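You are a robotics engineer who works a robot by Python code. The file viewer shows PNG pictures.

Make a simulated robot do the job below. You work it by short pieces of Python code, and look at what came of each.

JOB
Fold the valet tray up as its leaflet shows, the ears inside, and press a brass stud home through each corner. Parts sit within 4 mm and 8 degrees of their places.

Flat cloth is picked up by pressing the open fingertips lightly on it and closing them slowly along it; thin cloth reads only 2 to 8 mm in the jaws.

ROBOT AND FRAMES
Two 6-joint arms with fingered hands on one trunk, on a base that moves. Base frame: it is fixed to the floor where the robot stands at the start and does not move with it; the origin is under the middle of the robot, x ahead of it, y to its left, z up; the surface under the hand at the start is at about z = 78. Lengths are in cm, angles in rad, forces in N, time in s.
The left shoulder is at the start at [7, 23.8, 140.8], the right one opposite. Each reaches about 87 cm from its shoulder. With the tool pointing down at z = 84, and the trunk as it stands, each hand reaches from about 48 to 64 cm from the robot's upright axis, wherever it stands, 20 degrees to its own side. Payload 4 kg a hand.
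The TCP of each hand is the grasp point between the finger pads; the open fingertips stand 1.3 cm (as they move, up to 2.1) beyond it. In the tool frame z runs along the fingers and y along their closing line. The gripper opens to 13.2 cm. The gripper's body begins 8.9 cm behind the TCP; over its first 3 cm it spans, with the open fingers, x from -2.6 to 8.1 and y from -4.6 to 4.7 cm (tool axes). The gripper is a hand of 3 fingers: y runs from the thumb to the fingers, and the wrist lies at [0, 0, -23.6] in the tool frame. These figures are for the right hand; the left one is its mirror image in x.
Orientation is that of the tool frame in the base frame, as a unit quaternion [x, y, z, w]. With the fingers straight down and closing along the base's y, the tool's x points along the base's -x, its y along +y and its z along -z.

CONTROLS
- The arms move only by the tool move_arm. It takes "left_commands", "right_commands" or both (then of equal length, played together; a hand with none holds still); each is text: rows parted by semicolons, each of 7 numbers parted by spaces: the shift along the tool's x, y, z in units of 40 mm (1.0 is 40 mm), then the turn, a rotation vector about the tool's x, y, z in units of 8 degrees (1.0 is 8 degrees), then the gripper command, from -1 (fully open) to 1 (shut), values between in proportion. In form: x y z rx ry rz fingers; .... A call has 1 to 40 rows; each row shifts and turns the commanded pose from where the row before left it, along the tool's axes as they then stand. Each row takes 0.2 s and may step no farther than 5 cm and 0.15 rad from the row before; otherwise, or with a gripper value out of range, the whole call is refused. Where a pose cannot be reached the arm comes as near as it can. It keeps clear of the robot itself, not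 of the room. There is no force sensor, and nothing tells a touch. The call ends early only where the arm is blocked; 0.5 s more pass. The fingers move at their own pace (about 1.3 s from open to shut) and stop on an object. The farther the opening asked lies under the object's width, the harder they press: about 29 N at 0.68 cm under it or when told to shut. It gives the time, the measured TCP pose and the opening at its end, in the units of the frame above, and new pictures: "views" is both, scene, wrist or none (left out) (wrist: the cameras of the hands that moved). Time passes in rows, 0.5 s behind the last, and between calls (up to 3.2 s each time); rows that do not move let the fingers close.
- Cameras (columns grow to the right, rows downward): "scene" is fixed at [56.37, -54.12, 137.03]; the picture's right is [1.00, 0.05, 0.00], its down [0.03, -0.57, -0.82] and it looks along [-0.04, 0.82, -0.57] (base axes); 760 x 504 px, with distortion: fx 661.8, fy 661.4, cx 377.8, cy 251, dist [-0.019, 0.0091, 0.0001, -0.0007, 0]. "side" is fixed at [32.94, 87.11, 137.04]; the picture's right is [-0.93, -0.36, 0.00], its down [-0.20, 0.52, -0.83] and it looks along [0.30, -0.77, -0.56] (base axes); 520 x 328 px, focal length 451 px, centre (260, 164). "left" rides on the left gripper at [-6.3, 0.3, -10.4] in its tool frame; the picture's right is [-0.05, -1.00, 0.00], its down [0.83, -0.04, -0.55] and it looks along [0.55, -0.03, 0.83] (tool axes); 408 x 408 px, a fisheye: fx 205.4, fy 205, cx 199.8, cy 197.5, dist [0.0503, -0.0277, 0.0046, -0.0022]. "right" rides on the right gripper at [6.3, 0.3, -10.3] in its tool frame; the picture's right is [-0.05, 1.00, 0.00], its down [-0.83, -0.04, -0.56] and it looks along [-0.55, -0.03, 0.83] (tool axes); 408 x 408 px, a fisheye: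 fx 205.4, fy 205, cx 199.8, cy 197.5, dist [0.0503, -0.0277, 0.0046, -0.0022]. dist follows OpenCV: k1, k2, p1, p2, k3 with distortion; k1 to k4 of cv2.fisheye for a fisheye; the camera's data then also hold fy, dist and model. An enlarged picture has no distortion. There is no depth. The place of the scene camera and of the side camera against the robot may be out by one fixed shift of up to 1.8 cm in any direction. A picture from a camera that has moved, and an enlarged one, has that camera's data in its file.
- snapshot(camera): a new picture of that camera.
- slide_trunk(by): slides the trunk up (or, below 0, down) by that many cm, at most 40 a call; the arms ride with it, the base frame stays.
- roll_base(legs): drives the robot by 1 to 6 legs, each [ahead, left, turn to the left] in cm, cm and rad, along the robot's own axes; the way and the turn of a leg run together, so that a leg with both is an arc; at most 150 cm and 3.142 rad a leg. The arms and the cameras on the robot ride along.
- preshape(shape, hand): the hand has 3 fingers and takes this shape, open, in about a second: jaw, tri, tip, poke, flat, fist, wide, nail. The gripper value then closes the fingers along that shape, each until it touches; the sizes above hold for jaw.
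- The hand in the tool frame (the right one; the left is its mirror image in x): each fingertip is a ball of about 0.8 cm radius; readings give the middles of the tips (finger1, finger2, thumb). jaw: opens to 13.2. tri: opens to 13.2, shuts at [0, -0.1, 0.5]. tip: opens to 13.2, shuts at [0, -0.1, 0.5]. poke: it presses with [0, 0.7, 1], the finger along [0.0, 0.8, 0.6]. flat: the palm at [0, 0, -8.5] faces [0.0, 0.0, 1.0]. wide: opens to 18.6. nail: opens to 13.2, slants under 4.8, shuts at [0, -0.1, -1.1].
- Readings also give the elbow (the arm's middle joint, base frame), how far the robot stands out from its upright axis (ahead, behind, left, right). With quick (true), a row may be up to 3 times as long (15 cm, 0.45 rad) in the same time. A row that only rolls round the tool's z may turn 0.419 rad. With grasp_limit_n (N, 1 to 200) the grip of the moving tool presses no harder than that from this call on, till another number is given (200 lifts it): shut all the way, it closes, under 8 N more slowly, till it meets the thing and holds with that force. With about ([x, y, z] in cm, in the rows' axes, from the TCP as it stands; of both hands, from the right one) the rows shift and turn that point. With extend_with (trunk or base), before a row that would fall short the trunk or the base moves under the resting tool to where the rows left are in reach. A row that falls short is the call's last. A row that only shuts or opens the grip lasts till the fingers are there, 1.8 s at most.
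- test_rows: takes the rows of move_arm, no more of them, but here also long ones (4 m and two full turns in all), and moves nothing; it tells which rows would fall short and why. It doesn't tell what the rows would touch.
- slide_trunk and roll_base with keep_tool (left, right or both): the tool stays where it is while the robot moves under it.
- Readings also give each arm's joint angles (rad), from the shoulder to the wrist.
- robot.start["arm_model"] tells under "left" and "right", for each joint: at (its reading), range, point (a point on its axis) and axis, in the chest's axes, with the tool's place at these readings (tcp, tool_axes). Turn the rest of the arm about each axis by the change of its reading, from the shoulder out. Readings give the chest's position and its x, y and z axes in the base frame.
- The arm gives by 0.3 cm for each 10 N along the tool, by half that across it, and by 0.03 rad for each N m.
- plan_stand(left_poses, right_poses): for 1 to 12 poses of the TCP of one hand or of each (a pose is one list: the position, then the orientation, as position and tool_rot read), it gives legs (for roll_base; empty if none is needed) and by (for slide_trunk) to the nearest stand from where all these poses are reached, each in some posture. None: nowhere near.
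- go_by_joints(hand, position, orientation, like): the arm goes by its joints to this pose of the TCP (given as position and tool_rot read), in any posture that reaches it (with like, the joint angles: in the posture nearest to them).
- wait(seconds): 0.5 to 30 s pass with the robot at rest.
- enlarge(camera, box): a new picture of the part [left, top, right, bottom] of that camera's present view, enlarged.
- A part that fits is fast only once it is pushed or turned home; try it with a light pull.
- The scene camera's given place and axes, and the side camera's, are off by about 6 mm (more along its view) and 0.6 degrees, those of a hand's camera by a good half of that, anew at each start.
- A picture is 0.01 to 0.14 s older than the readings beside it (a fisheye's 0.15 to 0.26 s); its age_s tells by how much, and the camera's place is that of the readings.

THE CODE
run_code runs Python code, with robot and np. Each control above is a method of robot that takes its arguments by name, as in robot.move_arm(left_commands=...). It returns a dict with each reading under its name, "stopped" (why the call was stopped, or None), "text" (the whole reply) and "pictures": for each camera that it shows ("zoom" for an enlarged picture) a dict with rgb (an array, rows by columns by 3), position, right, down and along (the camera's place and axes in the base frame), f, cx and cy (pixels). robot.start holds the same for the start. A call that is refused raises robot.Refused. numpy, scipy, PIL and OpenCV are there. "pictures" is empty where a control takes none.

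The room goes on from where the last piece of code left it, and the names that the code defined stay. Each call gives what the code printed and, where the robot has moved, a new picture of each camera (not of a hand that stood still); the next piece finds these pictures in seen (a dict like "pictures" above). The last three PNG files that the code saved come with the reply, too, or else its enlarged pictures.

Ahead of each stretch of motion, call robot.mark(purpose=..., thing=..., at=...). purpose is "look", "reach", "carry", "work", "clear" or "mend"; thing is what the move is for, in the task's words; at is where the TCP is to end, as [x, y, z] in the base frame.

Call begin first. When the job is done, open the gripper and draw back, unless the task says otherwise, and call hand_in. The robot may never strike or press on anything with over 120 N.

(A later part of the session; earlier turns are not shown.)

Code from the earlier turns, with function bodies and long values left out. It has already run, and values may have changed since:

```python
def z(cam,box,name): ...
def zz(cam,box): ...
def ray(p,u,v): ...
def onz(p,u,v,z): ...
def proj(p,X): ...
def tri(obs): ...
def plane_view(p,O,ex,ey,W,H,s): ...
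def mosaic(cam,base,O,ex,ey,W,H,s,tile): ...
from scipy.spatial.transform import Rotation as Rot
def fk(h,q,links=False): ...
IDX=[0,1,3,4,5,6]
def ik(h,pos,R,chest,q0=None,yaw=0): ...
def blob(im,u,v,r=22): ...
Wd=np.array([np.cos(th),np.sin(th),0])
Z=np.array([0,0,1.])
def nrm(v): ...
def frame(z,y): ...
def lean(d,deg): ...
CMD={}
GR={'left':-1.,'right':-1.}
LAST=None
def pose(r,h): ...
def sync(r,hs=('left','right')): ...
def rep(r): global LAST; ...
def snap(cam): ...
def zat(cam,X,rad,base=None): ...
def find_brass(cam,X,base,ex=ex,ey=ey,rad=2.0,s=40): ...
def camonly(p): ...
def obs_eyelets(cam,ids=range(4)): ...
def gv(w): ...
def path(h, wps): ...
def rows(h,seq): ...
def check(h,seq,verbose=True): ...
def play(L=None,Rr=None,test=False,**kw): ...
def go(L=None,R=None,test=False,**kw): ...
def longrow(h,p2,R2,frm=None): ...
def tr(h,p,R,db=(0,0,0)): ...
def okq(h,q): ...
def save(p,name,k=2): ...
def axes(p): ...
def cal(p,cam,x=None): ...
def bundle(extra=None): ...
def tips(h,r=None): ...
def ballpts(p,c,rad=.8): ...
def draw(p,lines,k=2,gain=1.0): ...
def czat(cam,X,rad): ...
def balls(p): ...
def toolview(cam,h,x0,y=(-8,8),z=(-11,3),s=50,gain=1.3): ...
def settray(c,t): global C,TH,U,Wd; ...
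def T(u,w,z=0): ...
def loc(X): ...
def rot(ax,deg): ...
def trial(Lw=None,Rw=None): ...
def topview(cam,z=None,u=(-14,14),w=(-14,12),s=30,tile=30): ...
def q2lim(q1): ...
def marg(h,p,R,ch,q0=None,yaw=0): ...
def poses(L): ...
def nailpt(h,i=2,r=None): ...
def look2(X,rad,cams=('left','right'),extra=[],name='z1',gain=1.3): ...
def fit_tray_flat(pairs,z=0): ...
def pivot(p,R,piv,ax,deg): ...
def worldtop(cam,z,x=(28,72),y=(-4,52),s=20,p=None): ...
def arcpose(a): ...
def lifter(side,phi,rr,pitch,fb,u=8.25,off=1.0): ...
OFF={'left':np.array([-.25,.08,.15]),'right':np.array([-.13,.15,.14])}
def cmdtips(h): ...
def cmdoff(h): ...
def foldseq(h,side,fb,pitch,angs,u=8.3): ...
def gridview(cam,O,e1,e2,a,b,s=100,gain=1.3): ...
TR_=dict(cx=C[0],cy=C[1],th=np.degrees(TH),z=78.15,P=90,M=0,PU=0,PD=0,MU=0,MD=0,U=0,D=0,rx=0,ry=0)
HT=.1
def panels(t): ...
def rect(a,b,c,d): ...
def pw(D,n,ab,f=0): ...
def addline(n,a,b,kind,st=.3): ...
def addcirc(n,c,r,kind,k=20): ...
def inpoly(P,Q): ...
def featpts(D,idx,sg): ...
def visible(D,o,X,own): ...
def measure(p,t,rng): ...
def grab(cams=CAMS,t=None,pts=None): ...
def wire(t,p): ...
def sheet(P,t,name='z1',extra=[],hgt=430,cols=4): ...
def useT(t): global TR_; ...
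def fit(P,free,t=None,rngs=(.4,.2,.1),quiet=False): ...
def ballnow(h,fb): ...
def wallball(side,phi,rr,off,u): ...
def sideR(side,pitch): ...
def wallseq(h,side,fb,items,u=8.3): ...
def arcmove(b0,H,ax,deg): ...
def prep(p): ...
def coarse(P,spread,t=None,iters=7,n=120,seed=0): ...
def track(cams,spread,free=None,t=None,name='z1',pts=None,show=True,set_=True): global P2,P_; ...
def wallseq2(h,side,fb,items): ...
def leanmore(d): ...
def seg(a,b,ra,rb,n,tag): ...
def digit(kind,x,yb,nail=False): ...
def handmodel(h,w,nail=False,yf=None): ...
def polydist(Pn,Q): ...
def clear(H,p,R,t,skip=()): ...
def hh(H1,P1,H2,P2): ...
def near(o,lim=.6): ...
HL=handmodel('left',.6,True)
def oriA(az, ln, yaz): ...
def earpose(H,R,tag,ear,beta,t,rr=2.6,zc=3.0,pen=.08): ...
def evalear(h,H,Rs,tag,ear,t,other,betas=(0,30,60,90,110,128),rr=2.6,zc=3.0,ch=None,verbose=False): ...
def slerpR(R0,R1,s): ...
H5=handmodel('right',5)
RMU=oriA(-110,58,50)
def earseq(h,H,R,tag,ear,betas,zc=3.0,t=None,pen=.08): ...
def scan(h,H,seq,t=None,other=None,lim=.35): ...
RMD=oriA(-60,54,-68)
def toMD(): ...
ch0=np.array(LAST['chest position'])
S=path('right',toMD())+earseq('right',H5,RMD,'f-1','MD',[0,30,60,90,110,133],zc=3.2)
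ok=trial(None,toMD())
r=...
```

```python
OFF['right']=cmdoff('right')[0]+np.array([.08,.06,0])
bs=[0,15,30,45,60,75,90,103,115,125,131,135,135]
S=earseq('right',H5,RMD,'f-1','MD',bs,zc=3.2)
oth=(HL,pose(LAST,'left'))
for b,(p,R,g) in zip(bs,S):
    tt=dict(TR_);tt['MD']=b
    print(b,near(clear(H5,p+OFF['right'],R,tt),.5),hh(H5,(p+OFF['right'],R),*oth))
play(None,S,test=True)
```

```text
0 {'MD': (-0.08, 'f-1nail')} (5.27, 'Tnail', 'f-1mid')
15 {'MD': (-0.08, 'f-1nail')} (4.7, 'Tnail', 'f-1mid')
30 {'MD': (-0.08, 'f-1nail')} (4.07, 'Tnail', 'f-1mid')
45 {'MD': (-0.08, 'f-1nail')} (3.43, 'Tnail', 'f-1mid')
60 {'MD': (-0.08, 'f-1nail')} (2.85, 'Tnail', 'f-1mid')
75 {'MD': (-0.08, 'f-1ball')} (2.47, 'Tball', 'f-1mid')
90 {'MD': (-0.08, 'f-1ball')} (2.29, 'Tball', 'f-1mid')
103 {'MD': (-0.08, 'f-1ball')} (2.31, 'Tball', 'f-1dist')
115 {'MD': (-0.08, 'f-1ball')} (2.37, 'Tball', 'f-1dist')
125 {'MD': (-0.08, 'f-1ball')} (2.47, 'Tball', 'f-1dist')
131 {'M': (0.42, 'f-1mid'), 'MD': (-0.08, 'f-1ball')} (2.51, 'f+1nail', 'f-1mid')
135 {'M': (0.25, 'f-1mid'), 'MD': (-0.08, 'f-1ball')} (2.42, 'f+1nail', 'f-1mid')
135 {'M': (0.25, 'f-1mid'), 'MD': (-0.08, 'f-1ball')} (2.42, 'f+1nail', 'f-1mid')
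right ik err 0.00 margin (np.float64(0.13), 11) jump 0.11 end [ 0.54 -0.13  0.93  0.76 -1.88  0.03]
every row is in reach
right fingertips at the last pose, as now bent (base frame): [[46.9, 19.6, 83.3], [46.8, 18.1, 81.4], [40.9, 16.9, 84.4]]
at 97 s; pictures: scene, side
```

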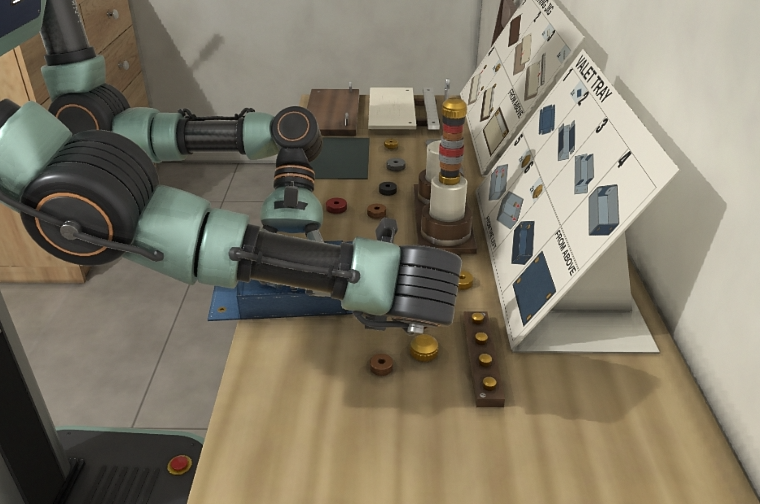

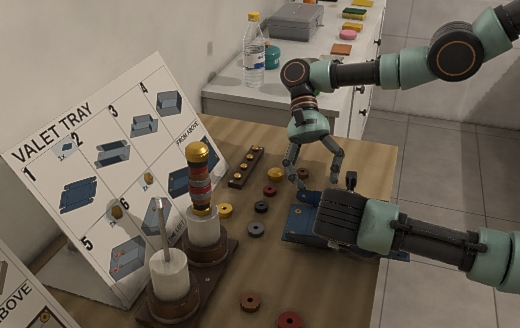

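```python
bs=[0,15,30,45,60,75,90,103,115,125,131,133]
S=earseq('right',H5,RMD,'f-1','MD',bs,zc=3.2)
robot.mark(purpose='work',thing='far right ear of the valet tray',at=(S[-1][0]).round(1).tolist())
r=play(None,S)
t0=dict(TR_);t0['MD']=130
t=track(('side','left','right'),dict(cx=.15,cy=.15,th=.8,M=3,MD=6,P=1,MU=2),['cx','cy','th','P','M','MU','MD','PU','PD','U','D'],t0)
```

```text
t 99.9 stopped None base [-2.8, 18.14, -0.004] chest [-2.83, 18.39, 128.65]
left [39.51 19.64 79.42] err [-0.05  0.25  0.72] rot [ 0.2 -0.1  0.2] w 0.66 [[-1.23, 1.11, -1.12], [1.2, 1.11, -1.12], [0.01, -1.31, -1.26]] [0.019, -0.143, 0.0, 1.588, 0.689, -1.59, 0.117]
right [44.41 17.56 83.66] err [ 0.13 -0.02  0.29] rot [-0.1  0.1  0.2] w 4.86 [[1.19, 3.31, 0.5], [-1.2, 3.15, 0.57], [0.04, -3.35, 0.41]] [0.531, -0.129, 0.0, 0.967, 0.757, -1.89, 0.047]
{'cx': 40.4, 'cy': 20.69, 'th': 97.57, 'P': 66.18, 'M': 87.55, 'MU': 86.87, 'MD': 124.95, 'PU': 1.43, 'PD': 0.31, 'U': 0.17, 'D': 0.7} {'P': 70, 'PU': 41, 'M': 48, 'U': 133, 'PD': 111, 'MD': 7, 'D': 239, 'MU': 52} med res mm 0.11 {'left': [0.03, -0.03, -0.07], 'right': [0.04, -0.05, -0.08], 'side': [0.01, -0.05, -0.03]}
at 100 s; pictures: scene, right, side, z1.png
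```

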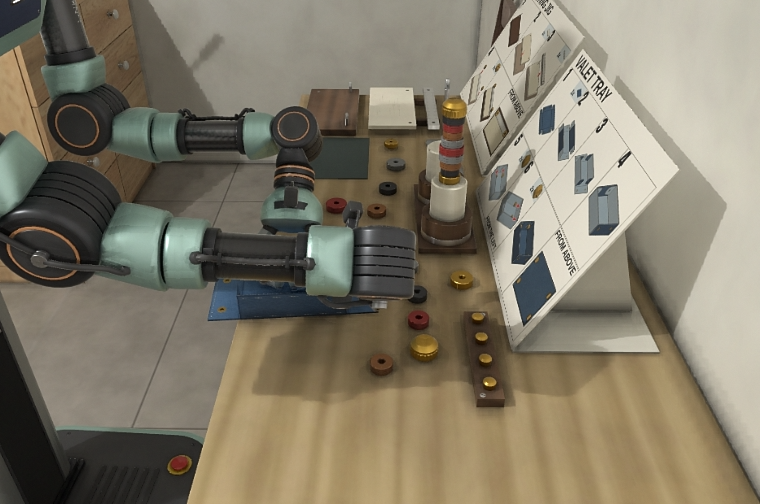

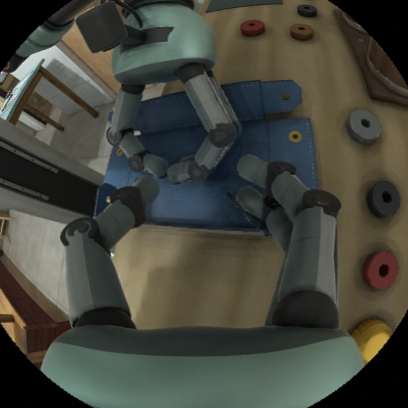

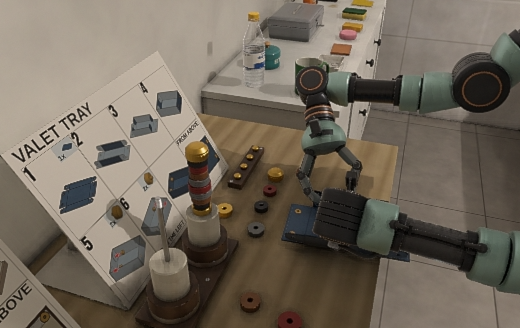

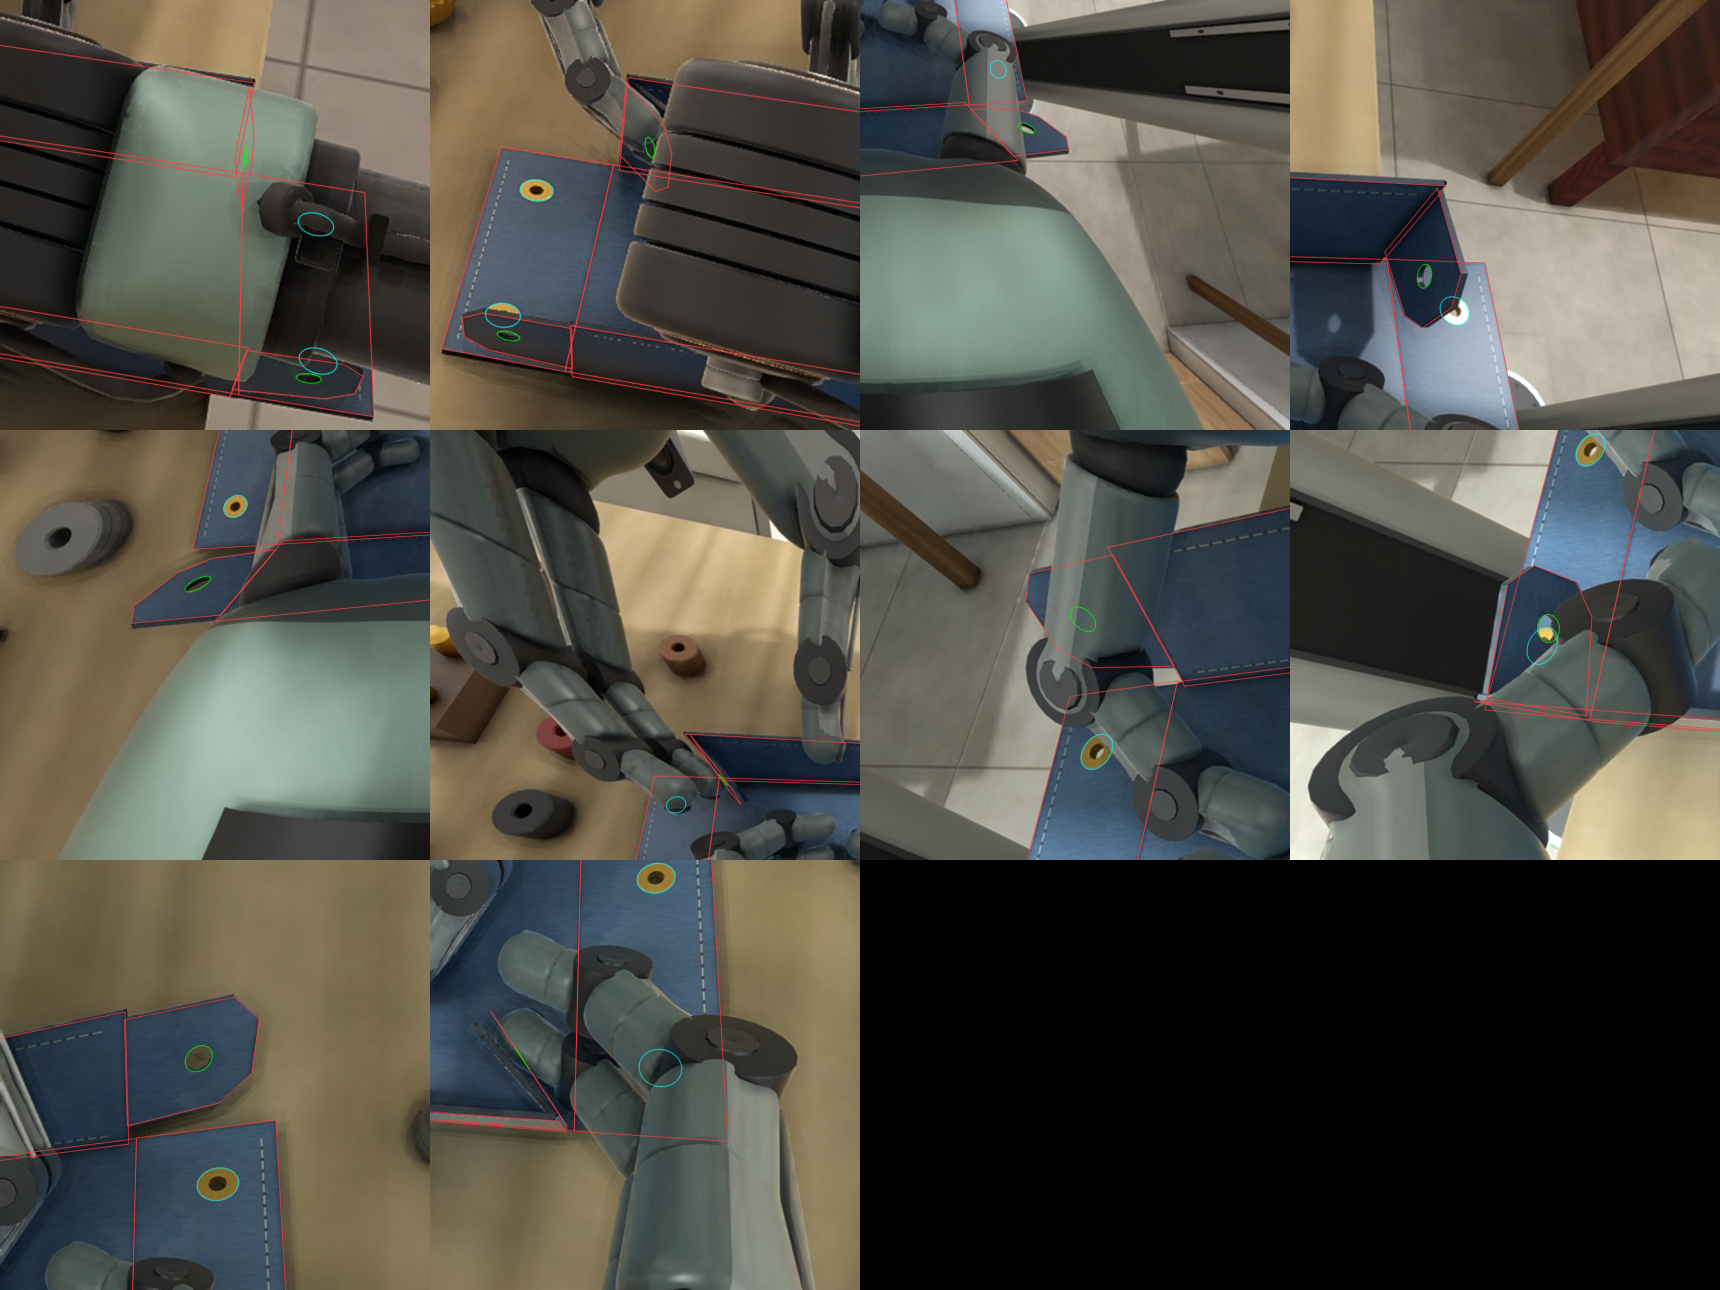

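```python
TR_['MD']=89
def mirR(R):
    Mw=np.eye(3)-2*np.outer(Wd,Wd);return Mw@R@np.diag([-1,1,1])
RPD=mirR(RMD);RPU0=mirR(RMU);HL5=handmodel('left',5);HR0=handmodel('right',.15)
ch=np.array(LAST['chest position'])
def holdpose(H,R,u,w,press=0):
    X=H[0]@R.T;k=np.argmin(X[:,2]-H[1]);return T(u,w,H[1][k]-press)-X[k],H[2][k]
for dy in(0,3):
  for az in(-82,-70):
    for ln,w0 in((45,-.4),(50,.4),(55,1.4)):
        R=oriA(az,ln,-90);p,tg=holdpose(HR0,R,0,w0)
        m,q=marg('right',p,R,ch+[0,dy,0])
        print(dy,az,ln,tg,round(m,2),q[IDX].round(2),near(clear(HR0,p,R,TR_),.8))
print(np.round(RPD,2),np.round(CMD['left'][1],2))
```

```text
0 -82 45 f-1nail -0.09 [ 0.12 -0.25  1.5   0.54 -1.7  -0.05] {'B': (-0.0, 'f-1nail'), 'M': (0.34, 'f-1prox'), 'table': (0.2, 'f-1nail')}
0 -82 50 f-1nail -0.06 [ 0.13 -0.22  1.45  0.65 -1.67 -0.06] {'B': (-0.0, 'f-1nail'), 'M': (0.29, 'f-1prox'), 'table': (0.2, 'f-1nail')}
0 -82 55 f-1nail -0.04 [ 0.14 -0.2   1.39  0.76 -1.64 -0.09] {'B': (-0.0, 'f-1nail'), 'M': (0.23, 'f-1prox'), 'table': (0.2, 'f-1nail')}
0 -70 45 f-1nail -0.08 [ 0.24 -0.24  1.35  0.53 -1.8  -0.19] {'B': (-0.0, 'f-1nail'), 'M': (0.73, 'Tprox'), 'table': (0.2, 'f-1nail')}
0 -70 50 f-1nail -0.05 [ 0.26 -0.21  1.28  0.64 -1.78 -0.2 ] {'B': (-0.0, 'f-1nail'), 'M': (0.77, 'Tprox'), 'table': (0.2, 'f-1nail')}
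0 -70 55 f-1nail -0.03 [ 0.28 -0.2   1.21  0.74 -1.75 -0.23] {'B': (-0.0, 'f-1nail'), 'M': (0.68, 'f-1prox'), 'table': (0.2, 'f-1nail')}
3 -82 45 f-1nail -0.01 [ 0.12 -0.17  1.52  0.62 -1.72 -0.04] {'B': (-0.0, 'f-1nail'), 'M': (0.34, 'f-1prox'), 'table': (0.2, 'f-1nail')}
3 -82 50 f-1nail 0.02 [ 0.13 -0.14  1.47  0.73 -1.69 -0.06] {'B': (-0.0, 'f-1nail'), 'M': (0.29, 'f-1prox'), 'table': (0.2, 'f-1nail')}
3 -82 55 f-1nail 0.03 [ 0.13 -0.13  1.42  0.83 -1.66 -0.08] {'B': (-0.0, 'f-1nail'), 'M': (0.23, 'f-1prox'), 'table': (0.2, 'f-1nail')}
3 -70 45 f-1nail -0.01 [ 0.23 -0.17  1.38  0.6  -1.83 -0.19] {'B': (-0.0, 'f-1nail'), 'M': (0.73, 'Tprox'), 'table': (0.2, 'f-1nail')}
3 -70 50 f-1nail 0.01 [ 0.25 -0.15  1.31  0.7  -1.8  -0.21] {'B': (-0.0, 'f-1nail'), 'M': (0.77, 'Tprox'), 'table': (0.2, 'f-1nail')}
3 -70 55 f-1nail 0.03 [ 0.27 -0.13  1.23  0.8  -1.78 -0.23] {'B': (-0.0, 'f-1nail'), 'M': (0.68, 'f-1prox'), 'table': (0.2, 'f-1nail')}
[[-0.22  0.95 -0.21]
 [ 0.62 -0.02 -0.78]
 [-0.75 -0.3  -0.59]] [[-0.09  1.    0.  ]
 [ 0.67  0.06 -0.74]
 [-0.74 -0.07 -0.67]]
at 100 s; pictures: none, as the robot has not moved
```

```python
def panpose(H,R,tag,name,ang,t,a,b,pen=.08):
    tt=dict(t);tt[name]=ang;o,e1,e2,nn=panels(tt)[name]
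    bb=H[0][list(H[2]).index(tag+'ball')];k=np.array([g.startswith(tag+'ball') or g.startswith(tag+'nail') for g in H[2]])
    lead=((H[0][k]-bb)@R.T@nn+H[1][k]).max()
    return o+a*e1+b*e2-(lead+HT-pen)*nn-R@bb,tt
RhR=oriA(-75,53,-90);pHR,_=holdpose(HR0,RhR,0,0.9)
ch2=ch+[0,3.5,0];oth=(HR0,(pHR,RhR))
print('holder',marg('right',pHR,RhR,ch2)[0],near(clear(HR0,pHR,RhR,TR_),.8))
for a in(55,66,80,93,110,132):
    p,tt=panpose(HL5,RPD,'f+1','P',a,TR_,0,3.2);m,q=marg('left',p,RPD,ch2)
    print(a,near(clear(HL5,p,RPD,tt),.7),hh(HL5,(p,RPD),*oth),round(m,2),q[IDX].round(2),near(clear(HR0,pHR,RhR,tt),1.5).get('P'))
t1=dict(TR_);t1['P']=90
print('PD');evalear('left',HL5,lambda b:RPD,'f+1','PD',t1,oth,zc=3.2,ch=ch2,verbose=True,betas=(-16,0,45,90,115,133))
t1['PD']=89
res=[]
for az in(105,115,125):
  for ln in(50,58):
    for roll in(70,90,110,130,150):
      for tag in('T','f+1'):
        R=oriA(az,ln,roll);w_,im=evalear('left',HL5,lambda b:R,tag,'PU',t1,oth,zc=3.2,ch=ch2,betas=(-16,0,30,60,90,115,133))
        res.append((round(w_,2),round(im,2),az,ln,roll,tag))
print(sorted(res,reverse=True)[:10])
print('mirror of MU');evalear('left',HL5,lambda b:RPU0,'f+1','PU',t1,oth,zc=3.2,ch=ch2,verbose=True,betas=(-16,0,45,90,115,133))
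print(np.degrees(Rot.from_matrix(RPD.T@oriA(75.2,54,68)).magnitude()))
```

```text
holder 0.0413427853332034 {'B': (-0.0, 'f-1nail'), 'M': (0.48, 'f-1prox'), 'table': (0.2, 'f-1nail')}
55 {'P': (-0.08, 'f+1ball')} (2.64, 'f-1nail', 'f+1nail') 0.15 [ 0.09  0.04  1.54  0.98 -1.82  0.29] None
66 {'P': (-0.08, 'f+1nail')} (2.48, 'f-1nail', 'f+1nail') 0.15 [ 0.1   0.03  1.56  0.97 -1.83  0.3 ] None
80 {'P': (-0.08, 'f+1nail')} (2.21, 'f-1nail', 'f+1ball') 0.14 [ 0.1   0.01  1.57  0.96 -1.84  0.31] None
93 {'P': (-0.08, 'f+1nail')} (1.86, 'f-1nail', 'f+1ball') 0.14 [ 0.1  -0.01  1.57  0.94 -1.84  0.32] None
110 {'P': (-0.08, 'f+1nail')} (1.23, 'f-1nail', 'f+1ball') 0.13 [ 0.1  -0.03  1.57  0.91 -1.84  0.32] (1.43, 'f+1nail')
132 {'P': (-0.08, 'f+1nail')} (0.2, 'f+1nail', 'f+1nail') 0.09 [ 0.11 -0.07  1.55  0.87 -1.83  0.31] (-0.03, 'f+1nail')
PD
-16 {'PD': (0.53, 'f+1dist')} (4.9, 'Tnail', 'f+1mid') 0.19 [ 0.41  0.04  1.15  0.96 -1.79  0.21]
0 {'PD': (0.63, 'f-1ball')} (4.46, 'Tnail', 'f+1mid') 0.2 [ 0.43  0.02  1.12  0.95 -1.78  0.21]
45 {} (2.63, 'Tnail', 'f+1mid') 0.17 [ 0.44 -0.02  1.11  0.91 -1.76  0.22]
90 {'PD': (0.63, 'f+1dist')} (1.29, 'Tball', 'f+1mid') 0.12 [ 0.38 -0.06  1.19  0.88 -1.77  0.25]
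115 {'PD': (0.48, 'f+1dist')} (1.41, 'Tball', 'f+1dist') 0.1 [ 0.34 -0.07  1.25  0.87 -1.78  0.26]
133 {'P': (0.3, 'f+1mid'), 'PD': (0.33999999999999997, 'f+1dist')} (1.68, 'Tball', 'f+1dist') 0.1 [ 0.31 -0.06  1.29  0.87 -1.79  0.27]
[(-0.1, np.float64(-0.04), 125, 50, 130, 'T'), (-0.16, np.float64(0.08), 125, 58, 130, 'T'), (-0.25, 9, 125, 50, 70, 'T'), (-0.28, np.float64(0.22), 105, 58, 150, 'f+1'), (-0.38, np.float64(0.03), 125, 58, 150, 'f+1'), (-0.38, np.float64(-0.14), 125, 50, 130, 'f+1'), (-0.4, np.float64(0.0), 115, 50, 130, 'f+1'), (-0.41, np.float64(0.14), 115, 58, 150, 'f+1'), (-0.41, np.float64(0.14), 105, 50, 150, 'f+1'), (-0.41, np.float64(0.1), 105, 50, 130, 'f+1')]
mirror of MU
-16 {'PU': (0.5700000000000001, 'f+1dist')} (6.09, 'Tnail', 'f+1nail') 0.12 [-0.54 -0.04  2.06  0.91 -1.05  2.74]
0 {} (5.84, 'Tnail', 'f+1nail') 0.09 [-0.55 -0.08  2.06  0.89 -1.06  2.72]
45 {'PU': (0.69, 'f-1nail'), 'U': (0.62, 'f-1nail')} (4.38, 'Tnail', 'f+1nail') -0.02 [-0.54 -0.18  2.05  0.81 -1.09  2.68]
90 {'B': (0.57, 'f-1nail'), 'P': (-0.1, 'f-1dist'), 'PU': (-0.42, 'f-1ball'), 'U': (0.59, 'f-1nail')} (2.55, 'Tnail', 'f+1ball') -0.07 [-0.48 -0.23  2.01  0.76 -1.11  2.69]
115 {'B': (0.57, 'f-1nail'), 'P': (-0.7, 'f-1dist'), 'PU': (-0.53, 'f-1dist'), 'table': (0.77, 'f-1nail')} (2.17, 'Tball', 'f+1ball') -0.06 [-0.44 -0.22  1.99  0.76 -1.11  2.71]
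133 {'B': (0.57, 'f-1nail'), 'P': (-0.83, 'f-1dist'), 'PU': (-0.19, 'f-1mid'), 'table': (0.77, 'f-1nail')} (2.14, 'Tball', 'f+1ball') -0.04 [-0.42 -0.2   1.97  0.77 -1.11  2.73]
0.06069357121521435
at 100 s; pictures: none, as the robot has not moved
```

```python
RhR=oriA(-70,50,-90);pHR,_=holdpose(HR0,RhR,0,0.15)
ch2=ch+[0,4,0];oth=(HR0,(pHR,RhR))
print('holder',marg('right',pHR,RhR,ch2)[0],near(clear(HR0,pHR,RhR,TR_),.8))
for a in(66,93,132):
    p,tt=panpose(HL5,RPD,'f+1','P',a,TR_,0,3.2);m,q=marg('left',p,RPD,ch2)
    print(a,near(clear(HL5,p,RPD,tt),.7),hh(HL5,(p,RPD),*oth),round(m,2),near(clear(HR0,pHR,RhR,tt),1.5).get('P'))
res=[]
for op in(3.5,5):
  H=handmodel('left',op)
  for az in(110,122,134):
    for ln in(56,62):
      for roll in(105,120,135,150):
        R=oriA(az,ln,roll);w_,im=evalear('left',H,lambda b:R,'T','PU',t1,oth,zc=3.2,ch=ch2,betas=(-16,0,45,90,115,133))
        res.append((round(w_,2),round(float(im),2),op,az,ln,roll))
print(sorted(res,reverse=True)[:12])
print('mirror of MU');evalear('left',HL5,lambda b:RPU0,'f-1','PU',t1,oth,zc=3.2,ch=ch2,verbose=True,betas=(-16,0,45,90,115,133))
R=oriA(125,58,130);evalear('left',HL5,lambda b:R,'T','PU',t1,oth,zc=3.2,ch=ch2,verbose=True,betas=(-16,0,45,90,115,133))
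```

```text
holder 0.04253211631429531 {'B': (-0.0, 'f-1nail'), 'M': (0.6, 'Tprox'), 'table': (0.2, 'f-1nail')}
66 {'P': (-0.08, 'f+1nail')} (3.06, 'f-1nail', 'f+1nail') 0.15 None
93 {'P': (-0.08, 'f+1nail')} (2.36, 'f-1nail', 'f+1ball') 0.14 None
132 {'P': (-0.08, 'f+1nail')} (0.54, 'f-1nail', 'f+1ball') 0.08 (0.48, 'f+1nail')
[(0.28, -0.18, 3.5, 134, 62, 135), (0.26, -0.1, 3.5, 134, 56, 135), (0.2, -0.09, 5, 134, 56, 135), (0.18, -0.18, 5, 134, 62, 135), (0.1, -0.14, 3.5, 134, 56, 150), (0.1, -0.21, 3.5, 134, 62, 150), (0.08, -0.14, 5, 134, 62, 120), (0.02, -0.21, 5, 134, 56, 120), (-0.0, -0.06, 5, 134, 62, 150), (-0.01, -0.15, 5, 134, 56, 150), (-0.12, 0.05, 5, 134, 62, 105), (-0.12, -0.01, 5, 134, 56, 105)]
mirror of MU
-16 {'PU': (0.5700000000000001, 'f-1dist')} (6.65, 'Tnail', 'f+1ball') -0.01 [-0.57 -0.17  2.12  0.81 -1.12  2.72]
0 {'PU': (0.6, 'f+1ball')} (6.49, 'Tnail', 'f+1ball') -0.04 [-0.58 -0.2   2.12  0.8  -1.12  2.69]
45 {} (5.36, 'Tnail', 'f+1ball') -0.16 [-0.58 -0.32  2.11  0.72 -1.16  2.64]
90 {'PU': (0.63, 'f-1dist')} (3.91, 'Tnail', 'f+1ball') -0.21 [-0.52 -0.37  2.06  0.67 -1.17  2.64]
115 {'PU': (0.47, 'f-1dist')} (3.43, 'Tnail', 'f+1dist') -0.19 [-0.48 -0.35  2.04  0.67 -1.17  2.67]
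133 {'P': (0.23, 'f-1mid'), 'PU': (0.31, 'f-1dist')} (3.22, 'Tnail', 'f+1dist') -0.16 [-0.45 -0.33  2.03  0.67 -1.16  2.69]
-16 {'PU': (0.64, 'Tdist')} (6.51, 'f+1nail', 'f+1nail') 0.05 [-0.55 -0.11  2.09  0.86 -1.09 -0.41]
0 {'PU': (0.72, 'Tdist')} (6.17, 'f+1nail', 'f+1nail') 0.01 [-0.57 -0.15  2.09  0.83 -1.1  -0.44]
45 {'PU': (0.7, 'Tdist')} (4.54, 'f+1nail', 'f+1nail') -0.1 [-0.56 -0.26  2.08  0.76 -1.13 -0.49]
90 {'PU': (0.54, 'Tdist')} (2.8, 'f+1nail', 'f+1ball') -0.15 [-0.5  -0.31  2.04  0.71 -1.14 -0.48]
115 {'P': (0.56, 'Tmid'), 'PU': (0.35, 'Tdist')} (2.27, 'f+1nail', 'f+1ball') -0.14 [-0.46 -0.3   2.01  0.7  -1.14 -0.46]
133 {'P': (-0.16, 'Tmid'), 'PU': (0.09, 'Tmid')} (2.31, 'f+1nail', 'f+1dist') -0.11 [-0.44 -0.28  2.    0.71 -1.14 -0.44]
at 100 s; pictures: none, as the robot has not moved
```

```python
b0=np.array(LAST['robot x, y, heading'])
def chest_at(bx,by,z): return np.array([bx,by+.2,z])
def mall(h,poses,c,yaw,q=None):
    m=9
    for p,R in poses:
        mm,q=marg(h,p,R,c,q,yaw);m=min(m,mm)
    return round(float(m),2)
qL=np.array([-.5,-.1,0,2,.8,-1.1,2.6])
PUp=[(earpose(HL5,RPU0,'f-1','PU',b,t1,2.6,3.2)[0],RPU0) for b in(-16,90,133)]
PDp=[(earpose(HL5,RPD,'f+1','PD',b,t1,2.6,3.2)[0],RPD) for b in(-16,90,133)]+[(panpose(HL5,RPD,'f+1','P',132,TR_,0,3.2)[0],RPD)]
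for bx,by,yw,z in[(-2.8,22,0,128.7),(-2.8,21,0,138),(-2.8,18,5,128.7),(-2.8,14,10,128.7),(-2.8,15,10,128.7),(-2.8,18,5,134),(-6,21,0,128.7),(-6,17,5,128.7),(-2.8,11,15,128.7)]:
    c=chest_at(bx,by,z);y=np.radians(yw)
    print(bx,by,yw,z,'hold',mall('right',[(pHR,RhR)],c,y),'PU',mall('left',PUp,c,y,qL),'PD',mall('left',PDp,c,y))
# end wall lift attitudes
t2=dict(t1);t2['PU']=89
res=[]
for az in(105,115,125):
  for ln in(58,66,74):
    for roll in(-50,-30,-10):
      R=oriA(az,ln,roll)
      for w0 in(3.8,4.6):
        worst=9
        for a in(-12,0,30,60,90):
            p,tt=panpose(HL5,R,'f-1','U',a,t2,w0,3.0);c=clear(HL5,p,R,tt,skip=[('U','f-1ball'),('U','f-1nail')]);c['U']=(c['U'][0]+.3,0);worst=min(worst,min(v[0] for v in c.values()))
        res.append((round(worst,2),az,ln,roll,w0))
print(sorted(res,reverse=True)[:14])
```

```text
-2.8 22 0 128.7 hold 0.04 PU -0.2 PD 0.08
-2.8 21 0 138 hold 0.06 PU -0.04 PD 0.12
-2.8 18 5 128.7 hold 0.04 PU -0.1 PD 0.09
-2.8 14 10 128.7 hold 0.04 PU -0.01 PD 0.04
-2.8 15 10 128.7 hold 0.06 PU -0.06 PD 0.04
-2.8 18 5 134 hold 0.05 PU -0.04 PD 0.1
-6 21 0 128.7 hold 0.04 PU -0.12 PD 0.11
-6 17 5 128.7 hold 0.04 PU -0.04 PD 0.11
-2.8 11 15 128.7 hold 0.06 PU 0.01 PD 0.0
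[(0.18, 115, 74, -10, 4.6), (0.18, 115, 66, -10, 4.6), (0.18, 115, 58, -10, 4.6), (0.18, 105, 74, -10, 4.6), (0.18, 105, 66, -10, 4.6), (0.18, 105, 58, -10, 4.6), (0.17, 125, 74, -10, 4.6), (0.17, 125, 66, -10, 4.6), (0.17, 115, 74, -10, 3.8), (0.17, 115, 66, -10, 3.8), (0.17, 115, 58, -10, 3.8), (0.17, 105, 74, -10, 3.8), (0.17, 105, 66, -10, 3.8), (0.17, 105, 58, -10, 3.8)]
at 100 s; pictures: none, as the robot has not moved
```

```python
RU=oriA(112,62,-15)
Up=[(panpose(HL5,RU,'f-1','U',a,t2,4.2,3.0)[0],RU) for a in(-12,45,90)]
out=[]
for bx in(-3,-6,-8):
  for yw,bys in((5,(15.5,16.5)),(9,(12.5,13.5,14.5)),(12,(10.5,11.5))):
    for by in bys:
      c=chest_at(bx,by,128.7);y=np.radians(yw)
      v=(mall('right',[(pHR,RhR)],c,y),mall('left',PUp,c,y,qL),mall('left',PDp,c,y),mall('left',Up,c,y,qL))
      out.append((min(v),bx,by,yw,v))
for o in sorted(out,reverse=True)[:8]: print(o)
```

```text
(0.03, -6, 13.5, 9, (0.03, 0.03, 0.07, 0.14))
(0.03, -8, 15.5, 5, (0.03, 0.03, 0.12, 0.15))
(0.02, -3, 11.5, 12, (0.02, 0.06, 0.02, 0.17))
(0.01, -3, 13.5, 9, (0.01, 0.03, 0.04, 0.16))
(0.01, -6, 15.5, 5, (0.01, 0.03, 0.1, 0.15))
(0.01, -6, 12.5, 9, (0.01, 0.07, 0.07, 0.18))
(-0.01, -3, 14.5, 9, (0.03, -0.01, 0.05, 0.12))
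(-0.01, -3, 10.5, 12, (-0.01, 0.1, 0.02, 0.21))
at 100 s; pictures: none, as the robot has not moved
```

```python
_HM={}
def HM(h,g,nail=False):
    w=round(float((1-g)*6.6)*4)/4;k=(h,w,nail and w<4.6)
    if k not in _HM: _HM[k]=handmodel(h,max(w,.15),k[2])
    return _HM[k]
def scan2(SL,SR,t=None,lim=.35,hl=1.0,nailL=False):
    t=t or TR_;SL=SL or [(*CMD['left'],GR['left'])];SR=SR or [(*CMD['right'],GR['right'])]
    for i in range(max(len(SL),len(SR))):
        a=SL[min(i,len(SL)-1)];b=SR[min(i,len(SR)-1)];Ha=HM('left',a[2],nailL);Hb=HM('right',b[2])
        Pa=(a[0]+OFF['left'],a[1]);Pb=(b[0]+OFF['right'],b[1])
        ca=near(clear(Ha,*Pa,t),lim) if i<len(SL) else {};cb=near(clear(Hb,*Pb,t),lim) if i<len(SR) else {};o=hh(Ha,Pa,Hb,Pb)
        if ca or cb or o[0]<hl: print(i,'L',ca,'R',cb,o)
def ride(b0,b1):
    Q=rot(Z,np.degrees(b1[2]-b0[2]));return lambda p,R:(np.r_[b1[:2],0]+Q@(p-np.r_[b0[:2],0]),Q@R)
def leg(b0,b1):
    th=b1[2]-b0[2];d=Rot.from_euler('z',-b0[2]-th/2).apply(np.r_[np.array(b1[:2])-b0[:2],0])[:2]/np.sinc(th/2/np.pi);return [float(d[0]),float(d[1]),float(th)]
b0=np.array(LAST['robot x, y, heading']);b1=np.array([-6,13.5,np.radians(9)]);back=ride(b1,b0)
hovR=back(pHR+4.9*Z-1.0*Wd,RhR);hovL=back(panpose(HL5,RPD,'f+1','P',55,TR_,0,3.2)[0]+3.9*Z,RPD)
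s=earseq('right',H5,RMD,'f-1','MD',[112,90,72],zc=3.2)
WR=[(1,s[0][0],None,None),(1,s[1][0],None,None),(1,s[2][0],None,None),(3,s[2][0]+3.0*Z-.3*Wd,None,None),(5,hovR[0],hovR[1],1)]
pL,RL=CMD['left']
WL=[(2,None,None,None),(4,pL+5.4*Z+2.5*Wd,None,None),(5,hovL[0],hovL[1],gv(5))]
scan2(path('left',WL),path('right',WR),nailL=True)
print(trial(WL,WR),leg(b0,b1),loc(hovR[0]),loc(hovL[0]))
```

```text
0 L {'B': (-0.42, 'f+1ball'), 'table': (-0.38, 'f+1nail')} R {'MD': (-0.71, 'f-1dist')} (2.71, 'f-1dist', 'Tball')
1 L {'B': (-0.42, 'f+1ball'), 'table': (-0.38, 'f+1nail')} R {'MD': (-0.13, 'f-1ball')} (2.58, 'f-1mid', 'Tball')
2 L {'B': (0.13, 'f+1nail'), 'table': (0.33, 'f+1nail')} R {} (2.47, 'f-1mid', 'Tball')
True [-3.5492652179333275, -4.3864676572361, 0.16107963267948966] [-2.76 -4.32  7.13] [-1.96  5.02  8.14]
at 100 s; pictures: scene, side
```

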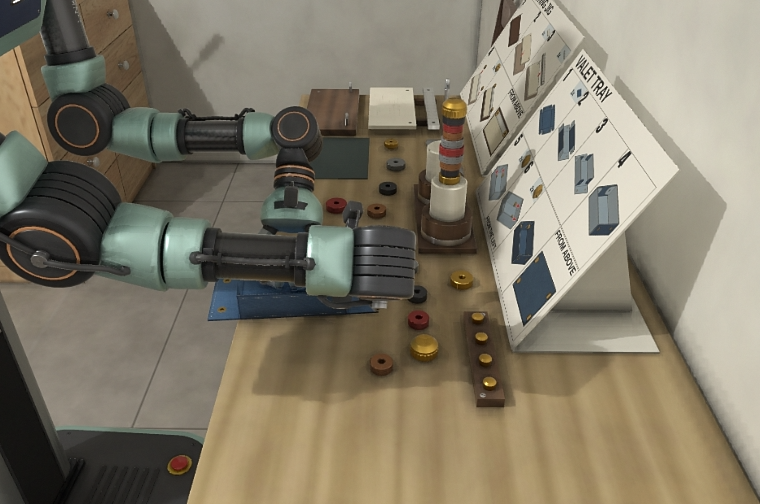

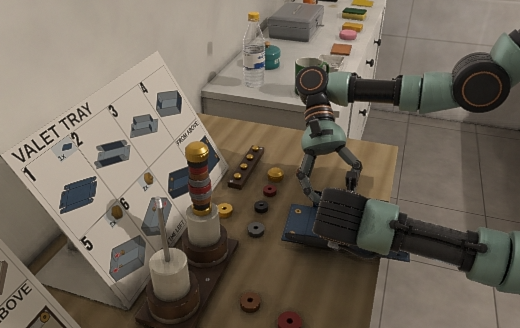

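```python
robot.mark(purpose='clear',thing='far right ear of the valet tray',at=hovR[0].round(1).tolist())
r=go(WL,WR)
def roll_to(b1,keep=None):
    b0=np.array(LAST['robot x, y, heading']);kw=dict(keep_tool=keep) if keep else {}
    r=robot.roll_base(legs=[leg(b0,np.array(b1,float))],**kw);f=ride(b0,np.array(r['robot x, y, heading']))
    for h in('left','right'):
        if keep not in(h,'both'): CMD[h]=f(*CMD[h])
    rep(r)
    if r['stopped']: print(r['text'][:500])
    for h in('left','right'): c=cmdoff(h);print(h,OFF[h],c);OFF[h]=c[0]
    return r
robot.mark(purpose='reach',thing='left long side of the valet tray',at=panpose(HL5,RPD,'f+1','P',55,TR_,0,3.2)[0].round(1).tolist())
r=roll_to(b1)
t=track(('scene','side','left','right'),dict(cx=.15,cy=.15,th=.8,M=3,MD=4,P=1,MU=2),['cx','cy','th','P','M','MU','MD','PU','PD','U','D'])
```

```text
t 102.6 stopped None base [-2.8, 18.14, -0.004] chest [-2.74, 18.42, 128.75]
left [41.57 26.23 86.58] err [-0.11  0.3   0.19] rot [0.4 0.2 0.1] w 4.97 [[-1.25, 3.22, -0.96], [1.23, 3.3, -0.97], [-0.03, -3.42, -1.17]] [0.337, 0.04, 0.0, 1.367, 0.97, -1.991, 0.239]
right [43.77 16.88 85.65] err [0.07 0.11 0.27] rot [-0.   0.1 -0.1] w 0.48 [[1.21, 1.17, 0.47], [-1.28, 1.12, 0.51], [0.02, -1.05, 0.37]] [0.269, -0.12, 0.0, 1.463, 0.77, -1.808, 0.012]
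t 104.3 stopped None base [-6.32, 13.23, 0.158] chest [-5.98, 13.71, 128.86]
left [36.6  28.54 86.6 ] err [0.28 0.45 0.21] rot [0.2 0.3 0.2] w 4.93 [[-1.25, 3.22, -0.96], [1.23, 3.3, -0.97], [-0.07, -3.41, -1.04]] [0.337, 0.04, 0.0, 1.367, 0.974, -1.99, 0.241]
right [40.17 19.74 85.59] err [0.38 0.36 0.21] rot [-0.1  0.2 -0.1] w 0.03 [[1.25, 0.11, 0.32], [-1.18, 0.15, 0.35], [-0.06, 0.12, 0.16]] [0.269, -0.122, 0.0, 1.461, 0.768, -1.81, 0.012]
left [-0.15  0.09  0.14] (array([0.25, 0.48, 0.22]), array([ 0.03, -0.03, -0.01]))
right [0.   0.13 0.28] (array([0.23, 0.31, 0.29]), array([ 0.15,  0.05, -0.09]))
{'cx': 40.48, 'cy': 20.84, 'th': 97.58, 'P': 66.05, 'M': 84.46, 'MU': 87.22, 'MD': 88.84, 'PU': 1.19, 'PD': 0.27, 'U': 0.52, 'D': 1.04} {'P': 78, 'PU': 40, 'M': 344, 'U': 477, 'PD': 105, 'D': 388, 'MU': 60, 'MD': 106} med res mm 0.11 {'left': [0.22, -0.04, -0.01], 'right': [-0.1, 0.05, -0.07], 'scene': [0.03, 0.02, 0.07], 'side': [-0.03, -0.0, 0.03]}
at 104 s; pictures: scene, right, left, side, z1.png
```

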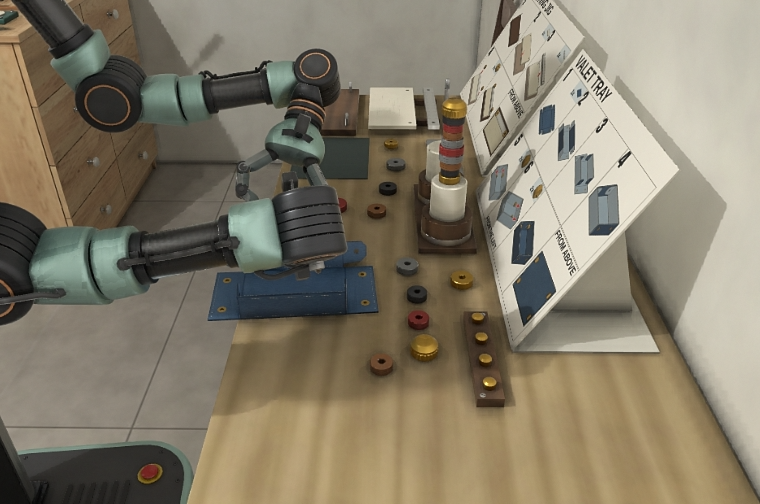

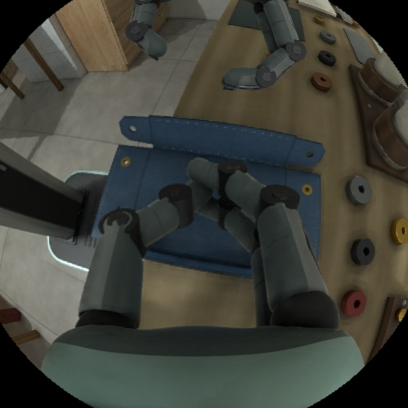

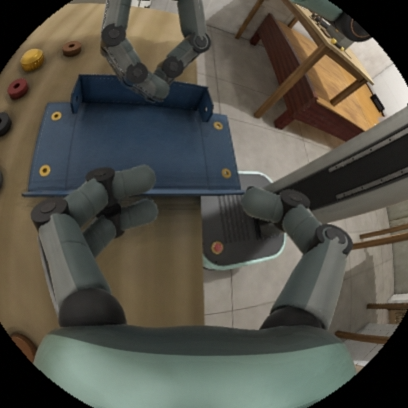

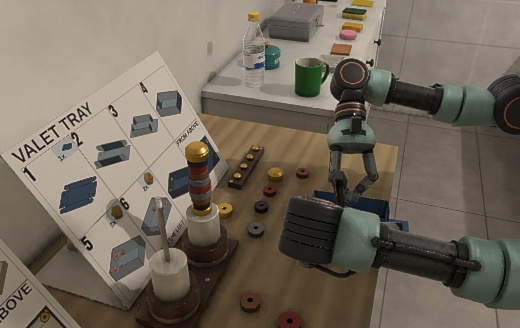

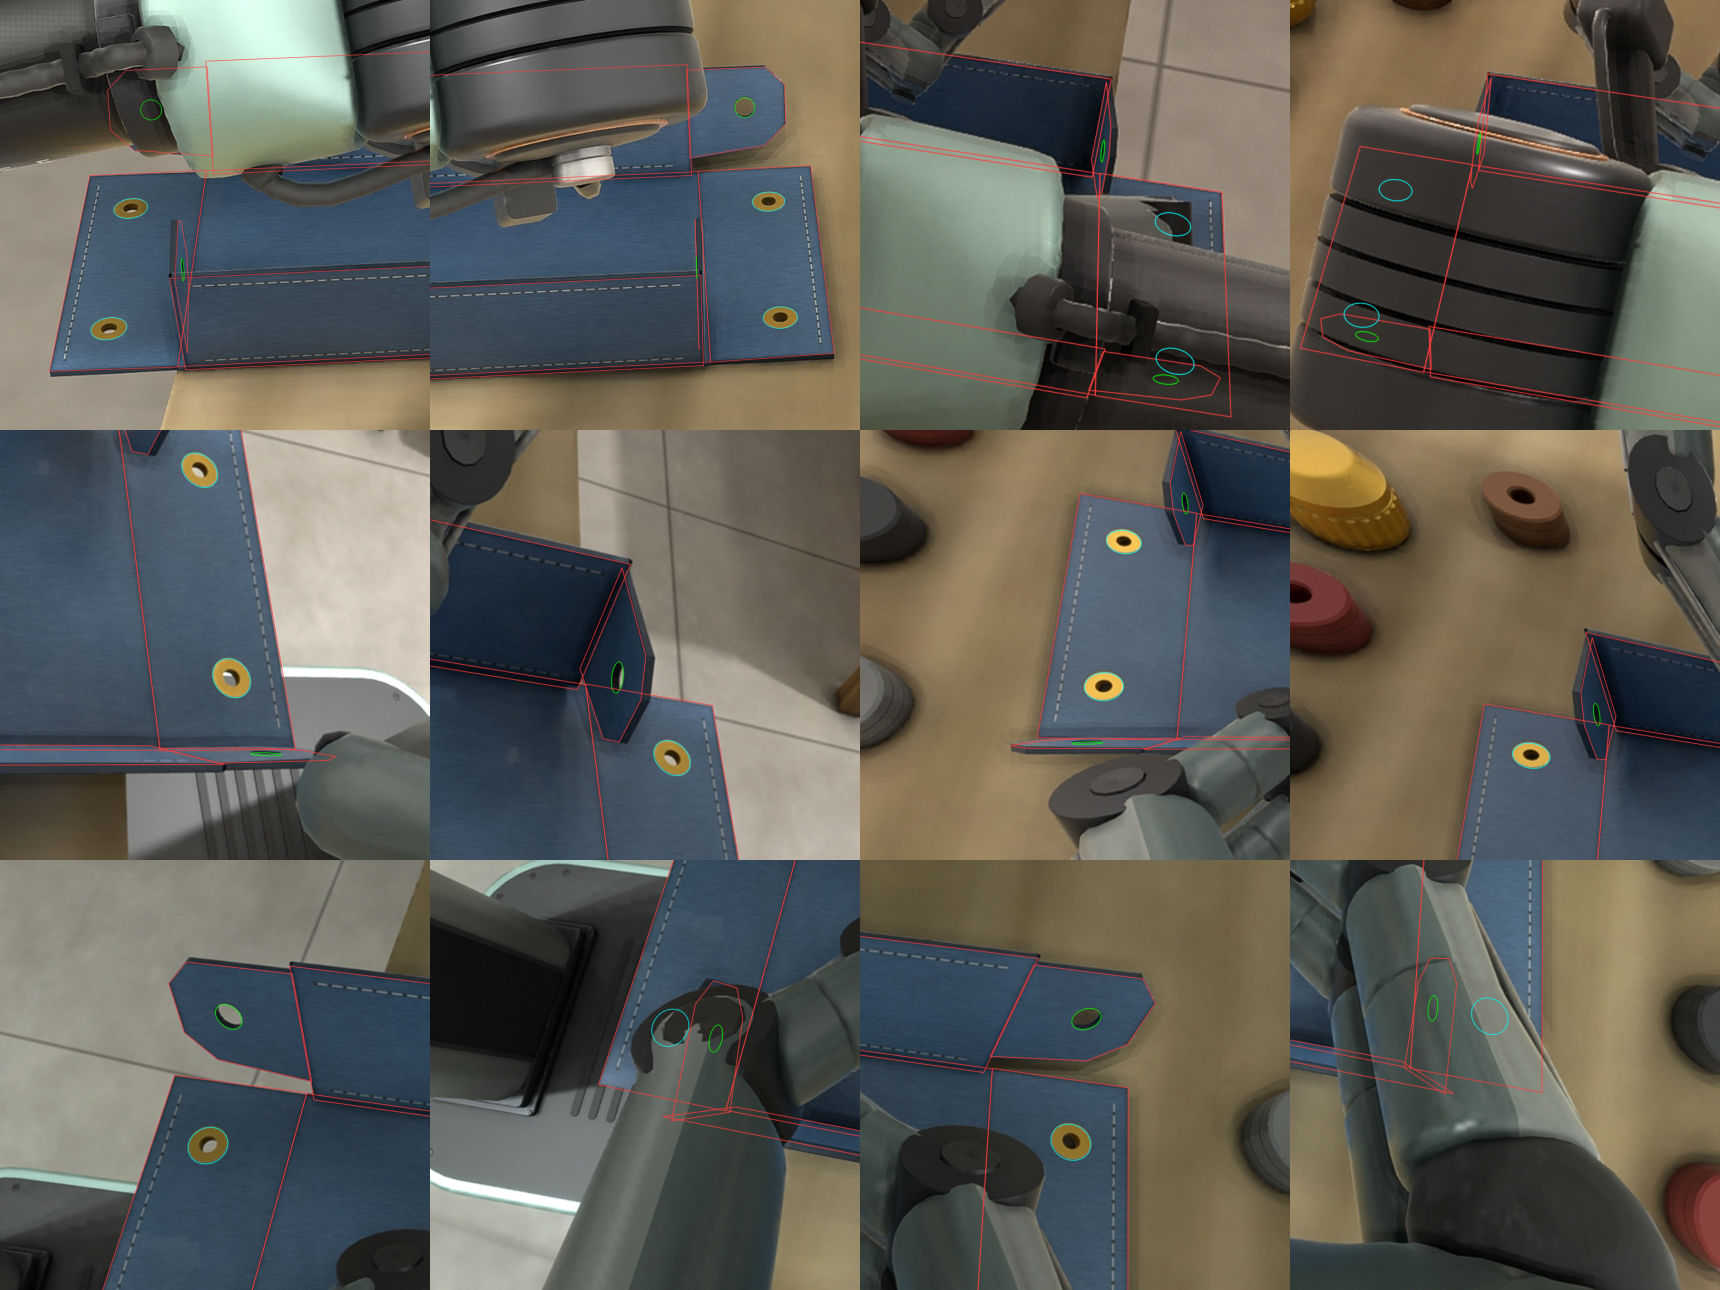

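```python
Hop=handmodel('left',13.2)
print(near(clear(Hop,*pose(LAST,'left'),TR_),3),hh(Hop,pose(LAST,'left'),HR0,pose(LAST,'right')))
HR0=handmodel('right',.5);pHR,_=holdpose(HR0,RhR,0,0.1)
print(near(clear(HR0,pHR,RhR,TR_),1))
```

```text
{'P': (0.12, 'f+1nail'), 'PD': (2.82, 'f+1nail')} (5.17, 'f-1ball', 'f+1mid')
{'B': (-0.0, 'f-1nail'), 'M': (0.69, 'Tprox'), 'table': (0.2, 'f-1nail')}
at 104 s; pictures: none, as the robot has not moved
```

```python
pL,RL=CMD['left']
WR=[(4,pHR+1.0*Z-OFF['right'],RhR,gv(.5)),(3,pHR-.55*Z-OFF['right'],None,None)]
WL=[(7,pL+2.2*Wd-.3*Z,RPD,gv(7))]
scan2(path('left',WL),path('right',WR),nailL=True)
robot.mark(purpose='reach',thing='base of the valet tray (hold it down)',at=pHR.round(1).tolist())
if trial(WL,WR):
    r=go(WL,WR)
    r=robot.preshape(shape='jaw',hand='left');GR['left']=-1;rep(r)
    print(cmdoff('left'),cmdoff('right'))
```

```text
5 L {} R {'B': (-0.12, 'f-1nail'), 'table': (0.03, 'f-1nail')} (6.65, 'f-1nail', 'f+1dist')
6 L {} R {'B': (-0.32, 'f-1ball'), 'M': (0.3, 'f-1prox'), 'table': (-0.35, 'f-1nail')} (7.05, 'f-1nail', 'f+1dist')
t 106.8 stopped None base [-6.32, 13.23, 0.158] chest [-6.04, 13.83, 128.68]
left [36.27 30.6  86.26] err [0.24 0.33 0.17] rot [0.2 0.3 0.3] w 7.01 [[-1.24, 4.32, 0.38], [1.15, 4.25, 0.38], [0.01, -4.44, 0.31]] [0.344, 0.089, 0.0, 1.339, 1.012, -1.988, 0.216]
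right [40.15 20.91 80.45] err [0.48 0.59 0.8 ] rot [0.3 0.1 0. ] w 0.46 [[1.19, 1.05, 0.53], [-1.21, 0.85, 0.42], [-0.01, -1.1, 0.34]] [0.281, -0.129, 0.0, 1.269, 0.747, -1.676, -0.115]
t 107.7 stopped None base [-6.32, 13.22, 0.158] chest [-6.06, 13.81, 128.68]
left [36.26 30.6  86.27] err [0.23 0.33 0.18] rot [0.2 0.3 0.3] w 13.11 [[-1.19, 7.23, 0.65], [1.1, 7.31, 0.54], [0.02, -7.51, 0.3]] [0.344, 0.089, 0.0, 1.339, 1.012, -1.988, 0.216]
right [40.13 20.87 80.47] err [0.46 0.55 0.82] rot [0.3 0.1 0. ] w 0.44 [[1.19, 1.05, 0.53], [-1.16, 0.85, 0.49], [-0.01, -1.1, 0.34]] [0.281, -0.129, 0.0, 1.271, 0.747, -1.676, -0.113]
(array([0.2 , 0.53, 0.19]), array([ 0.03, -0.18, -0.03])) (array([0.27, 0.36, 0.27]), array([0.19, 0.19, 0.55]))
at 108 s; pictures: scene, right, left, side
```

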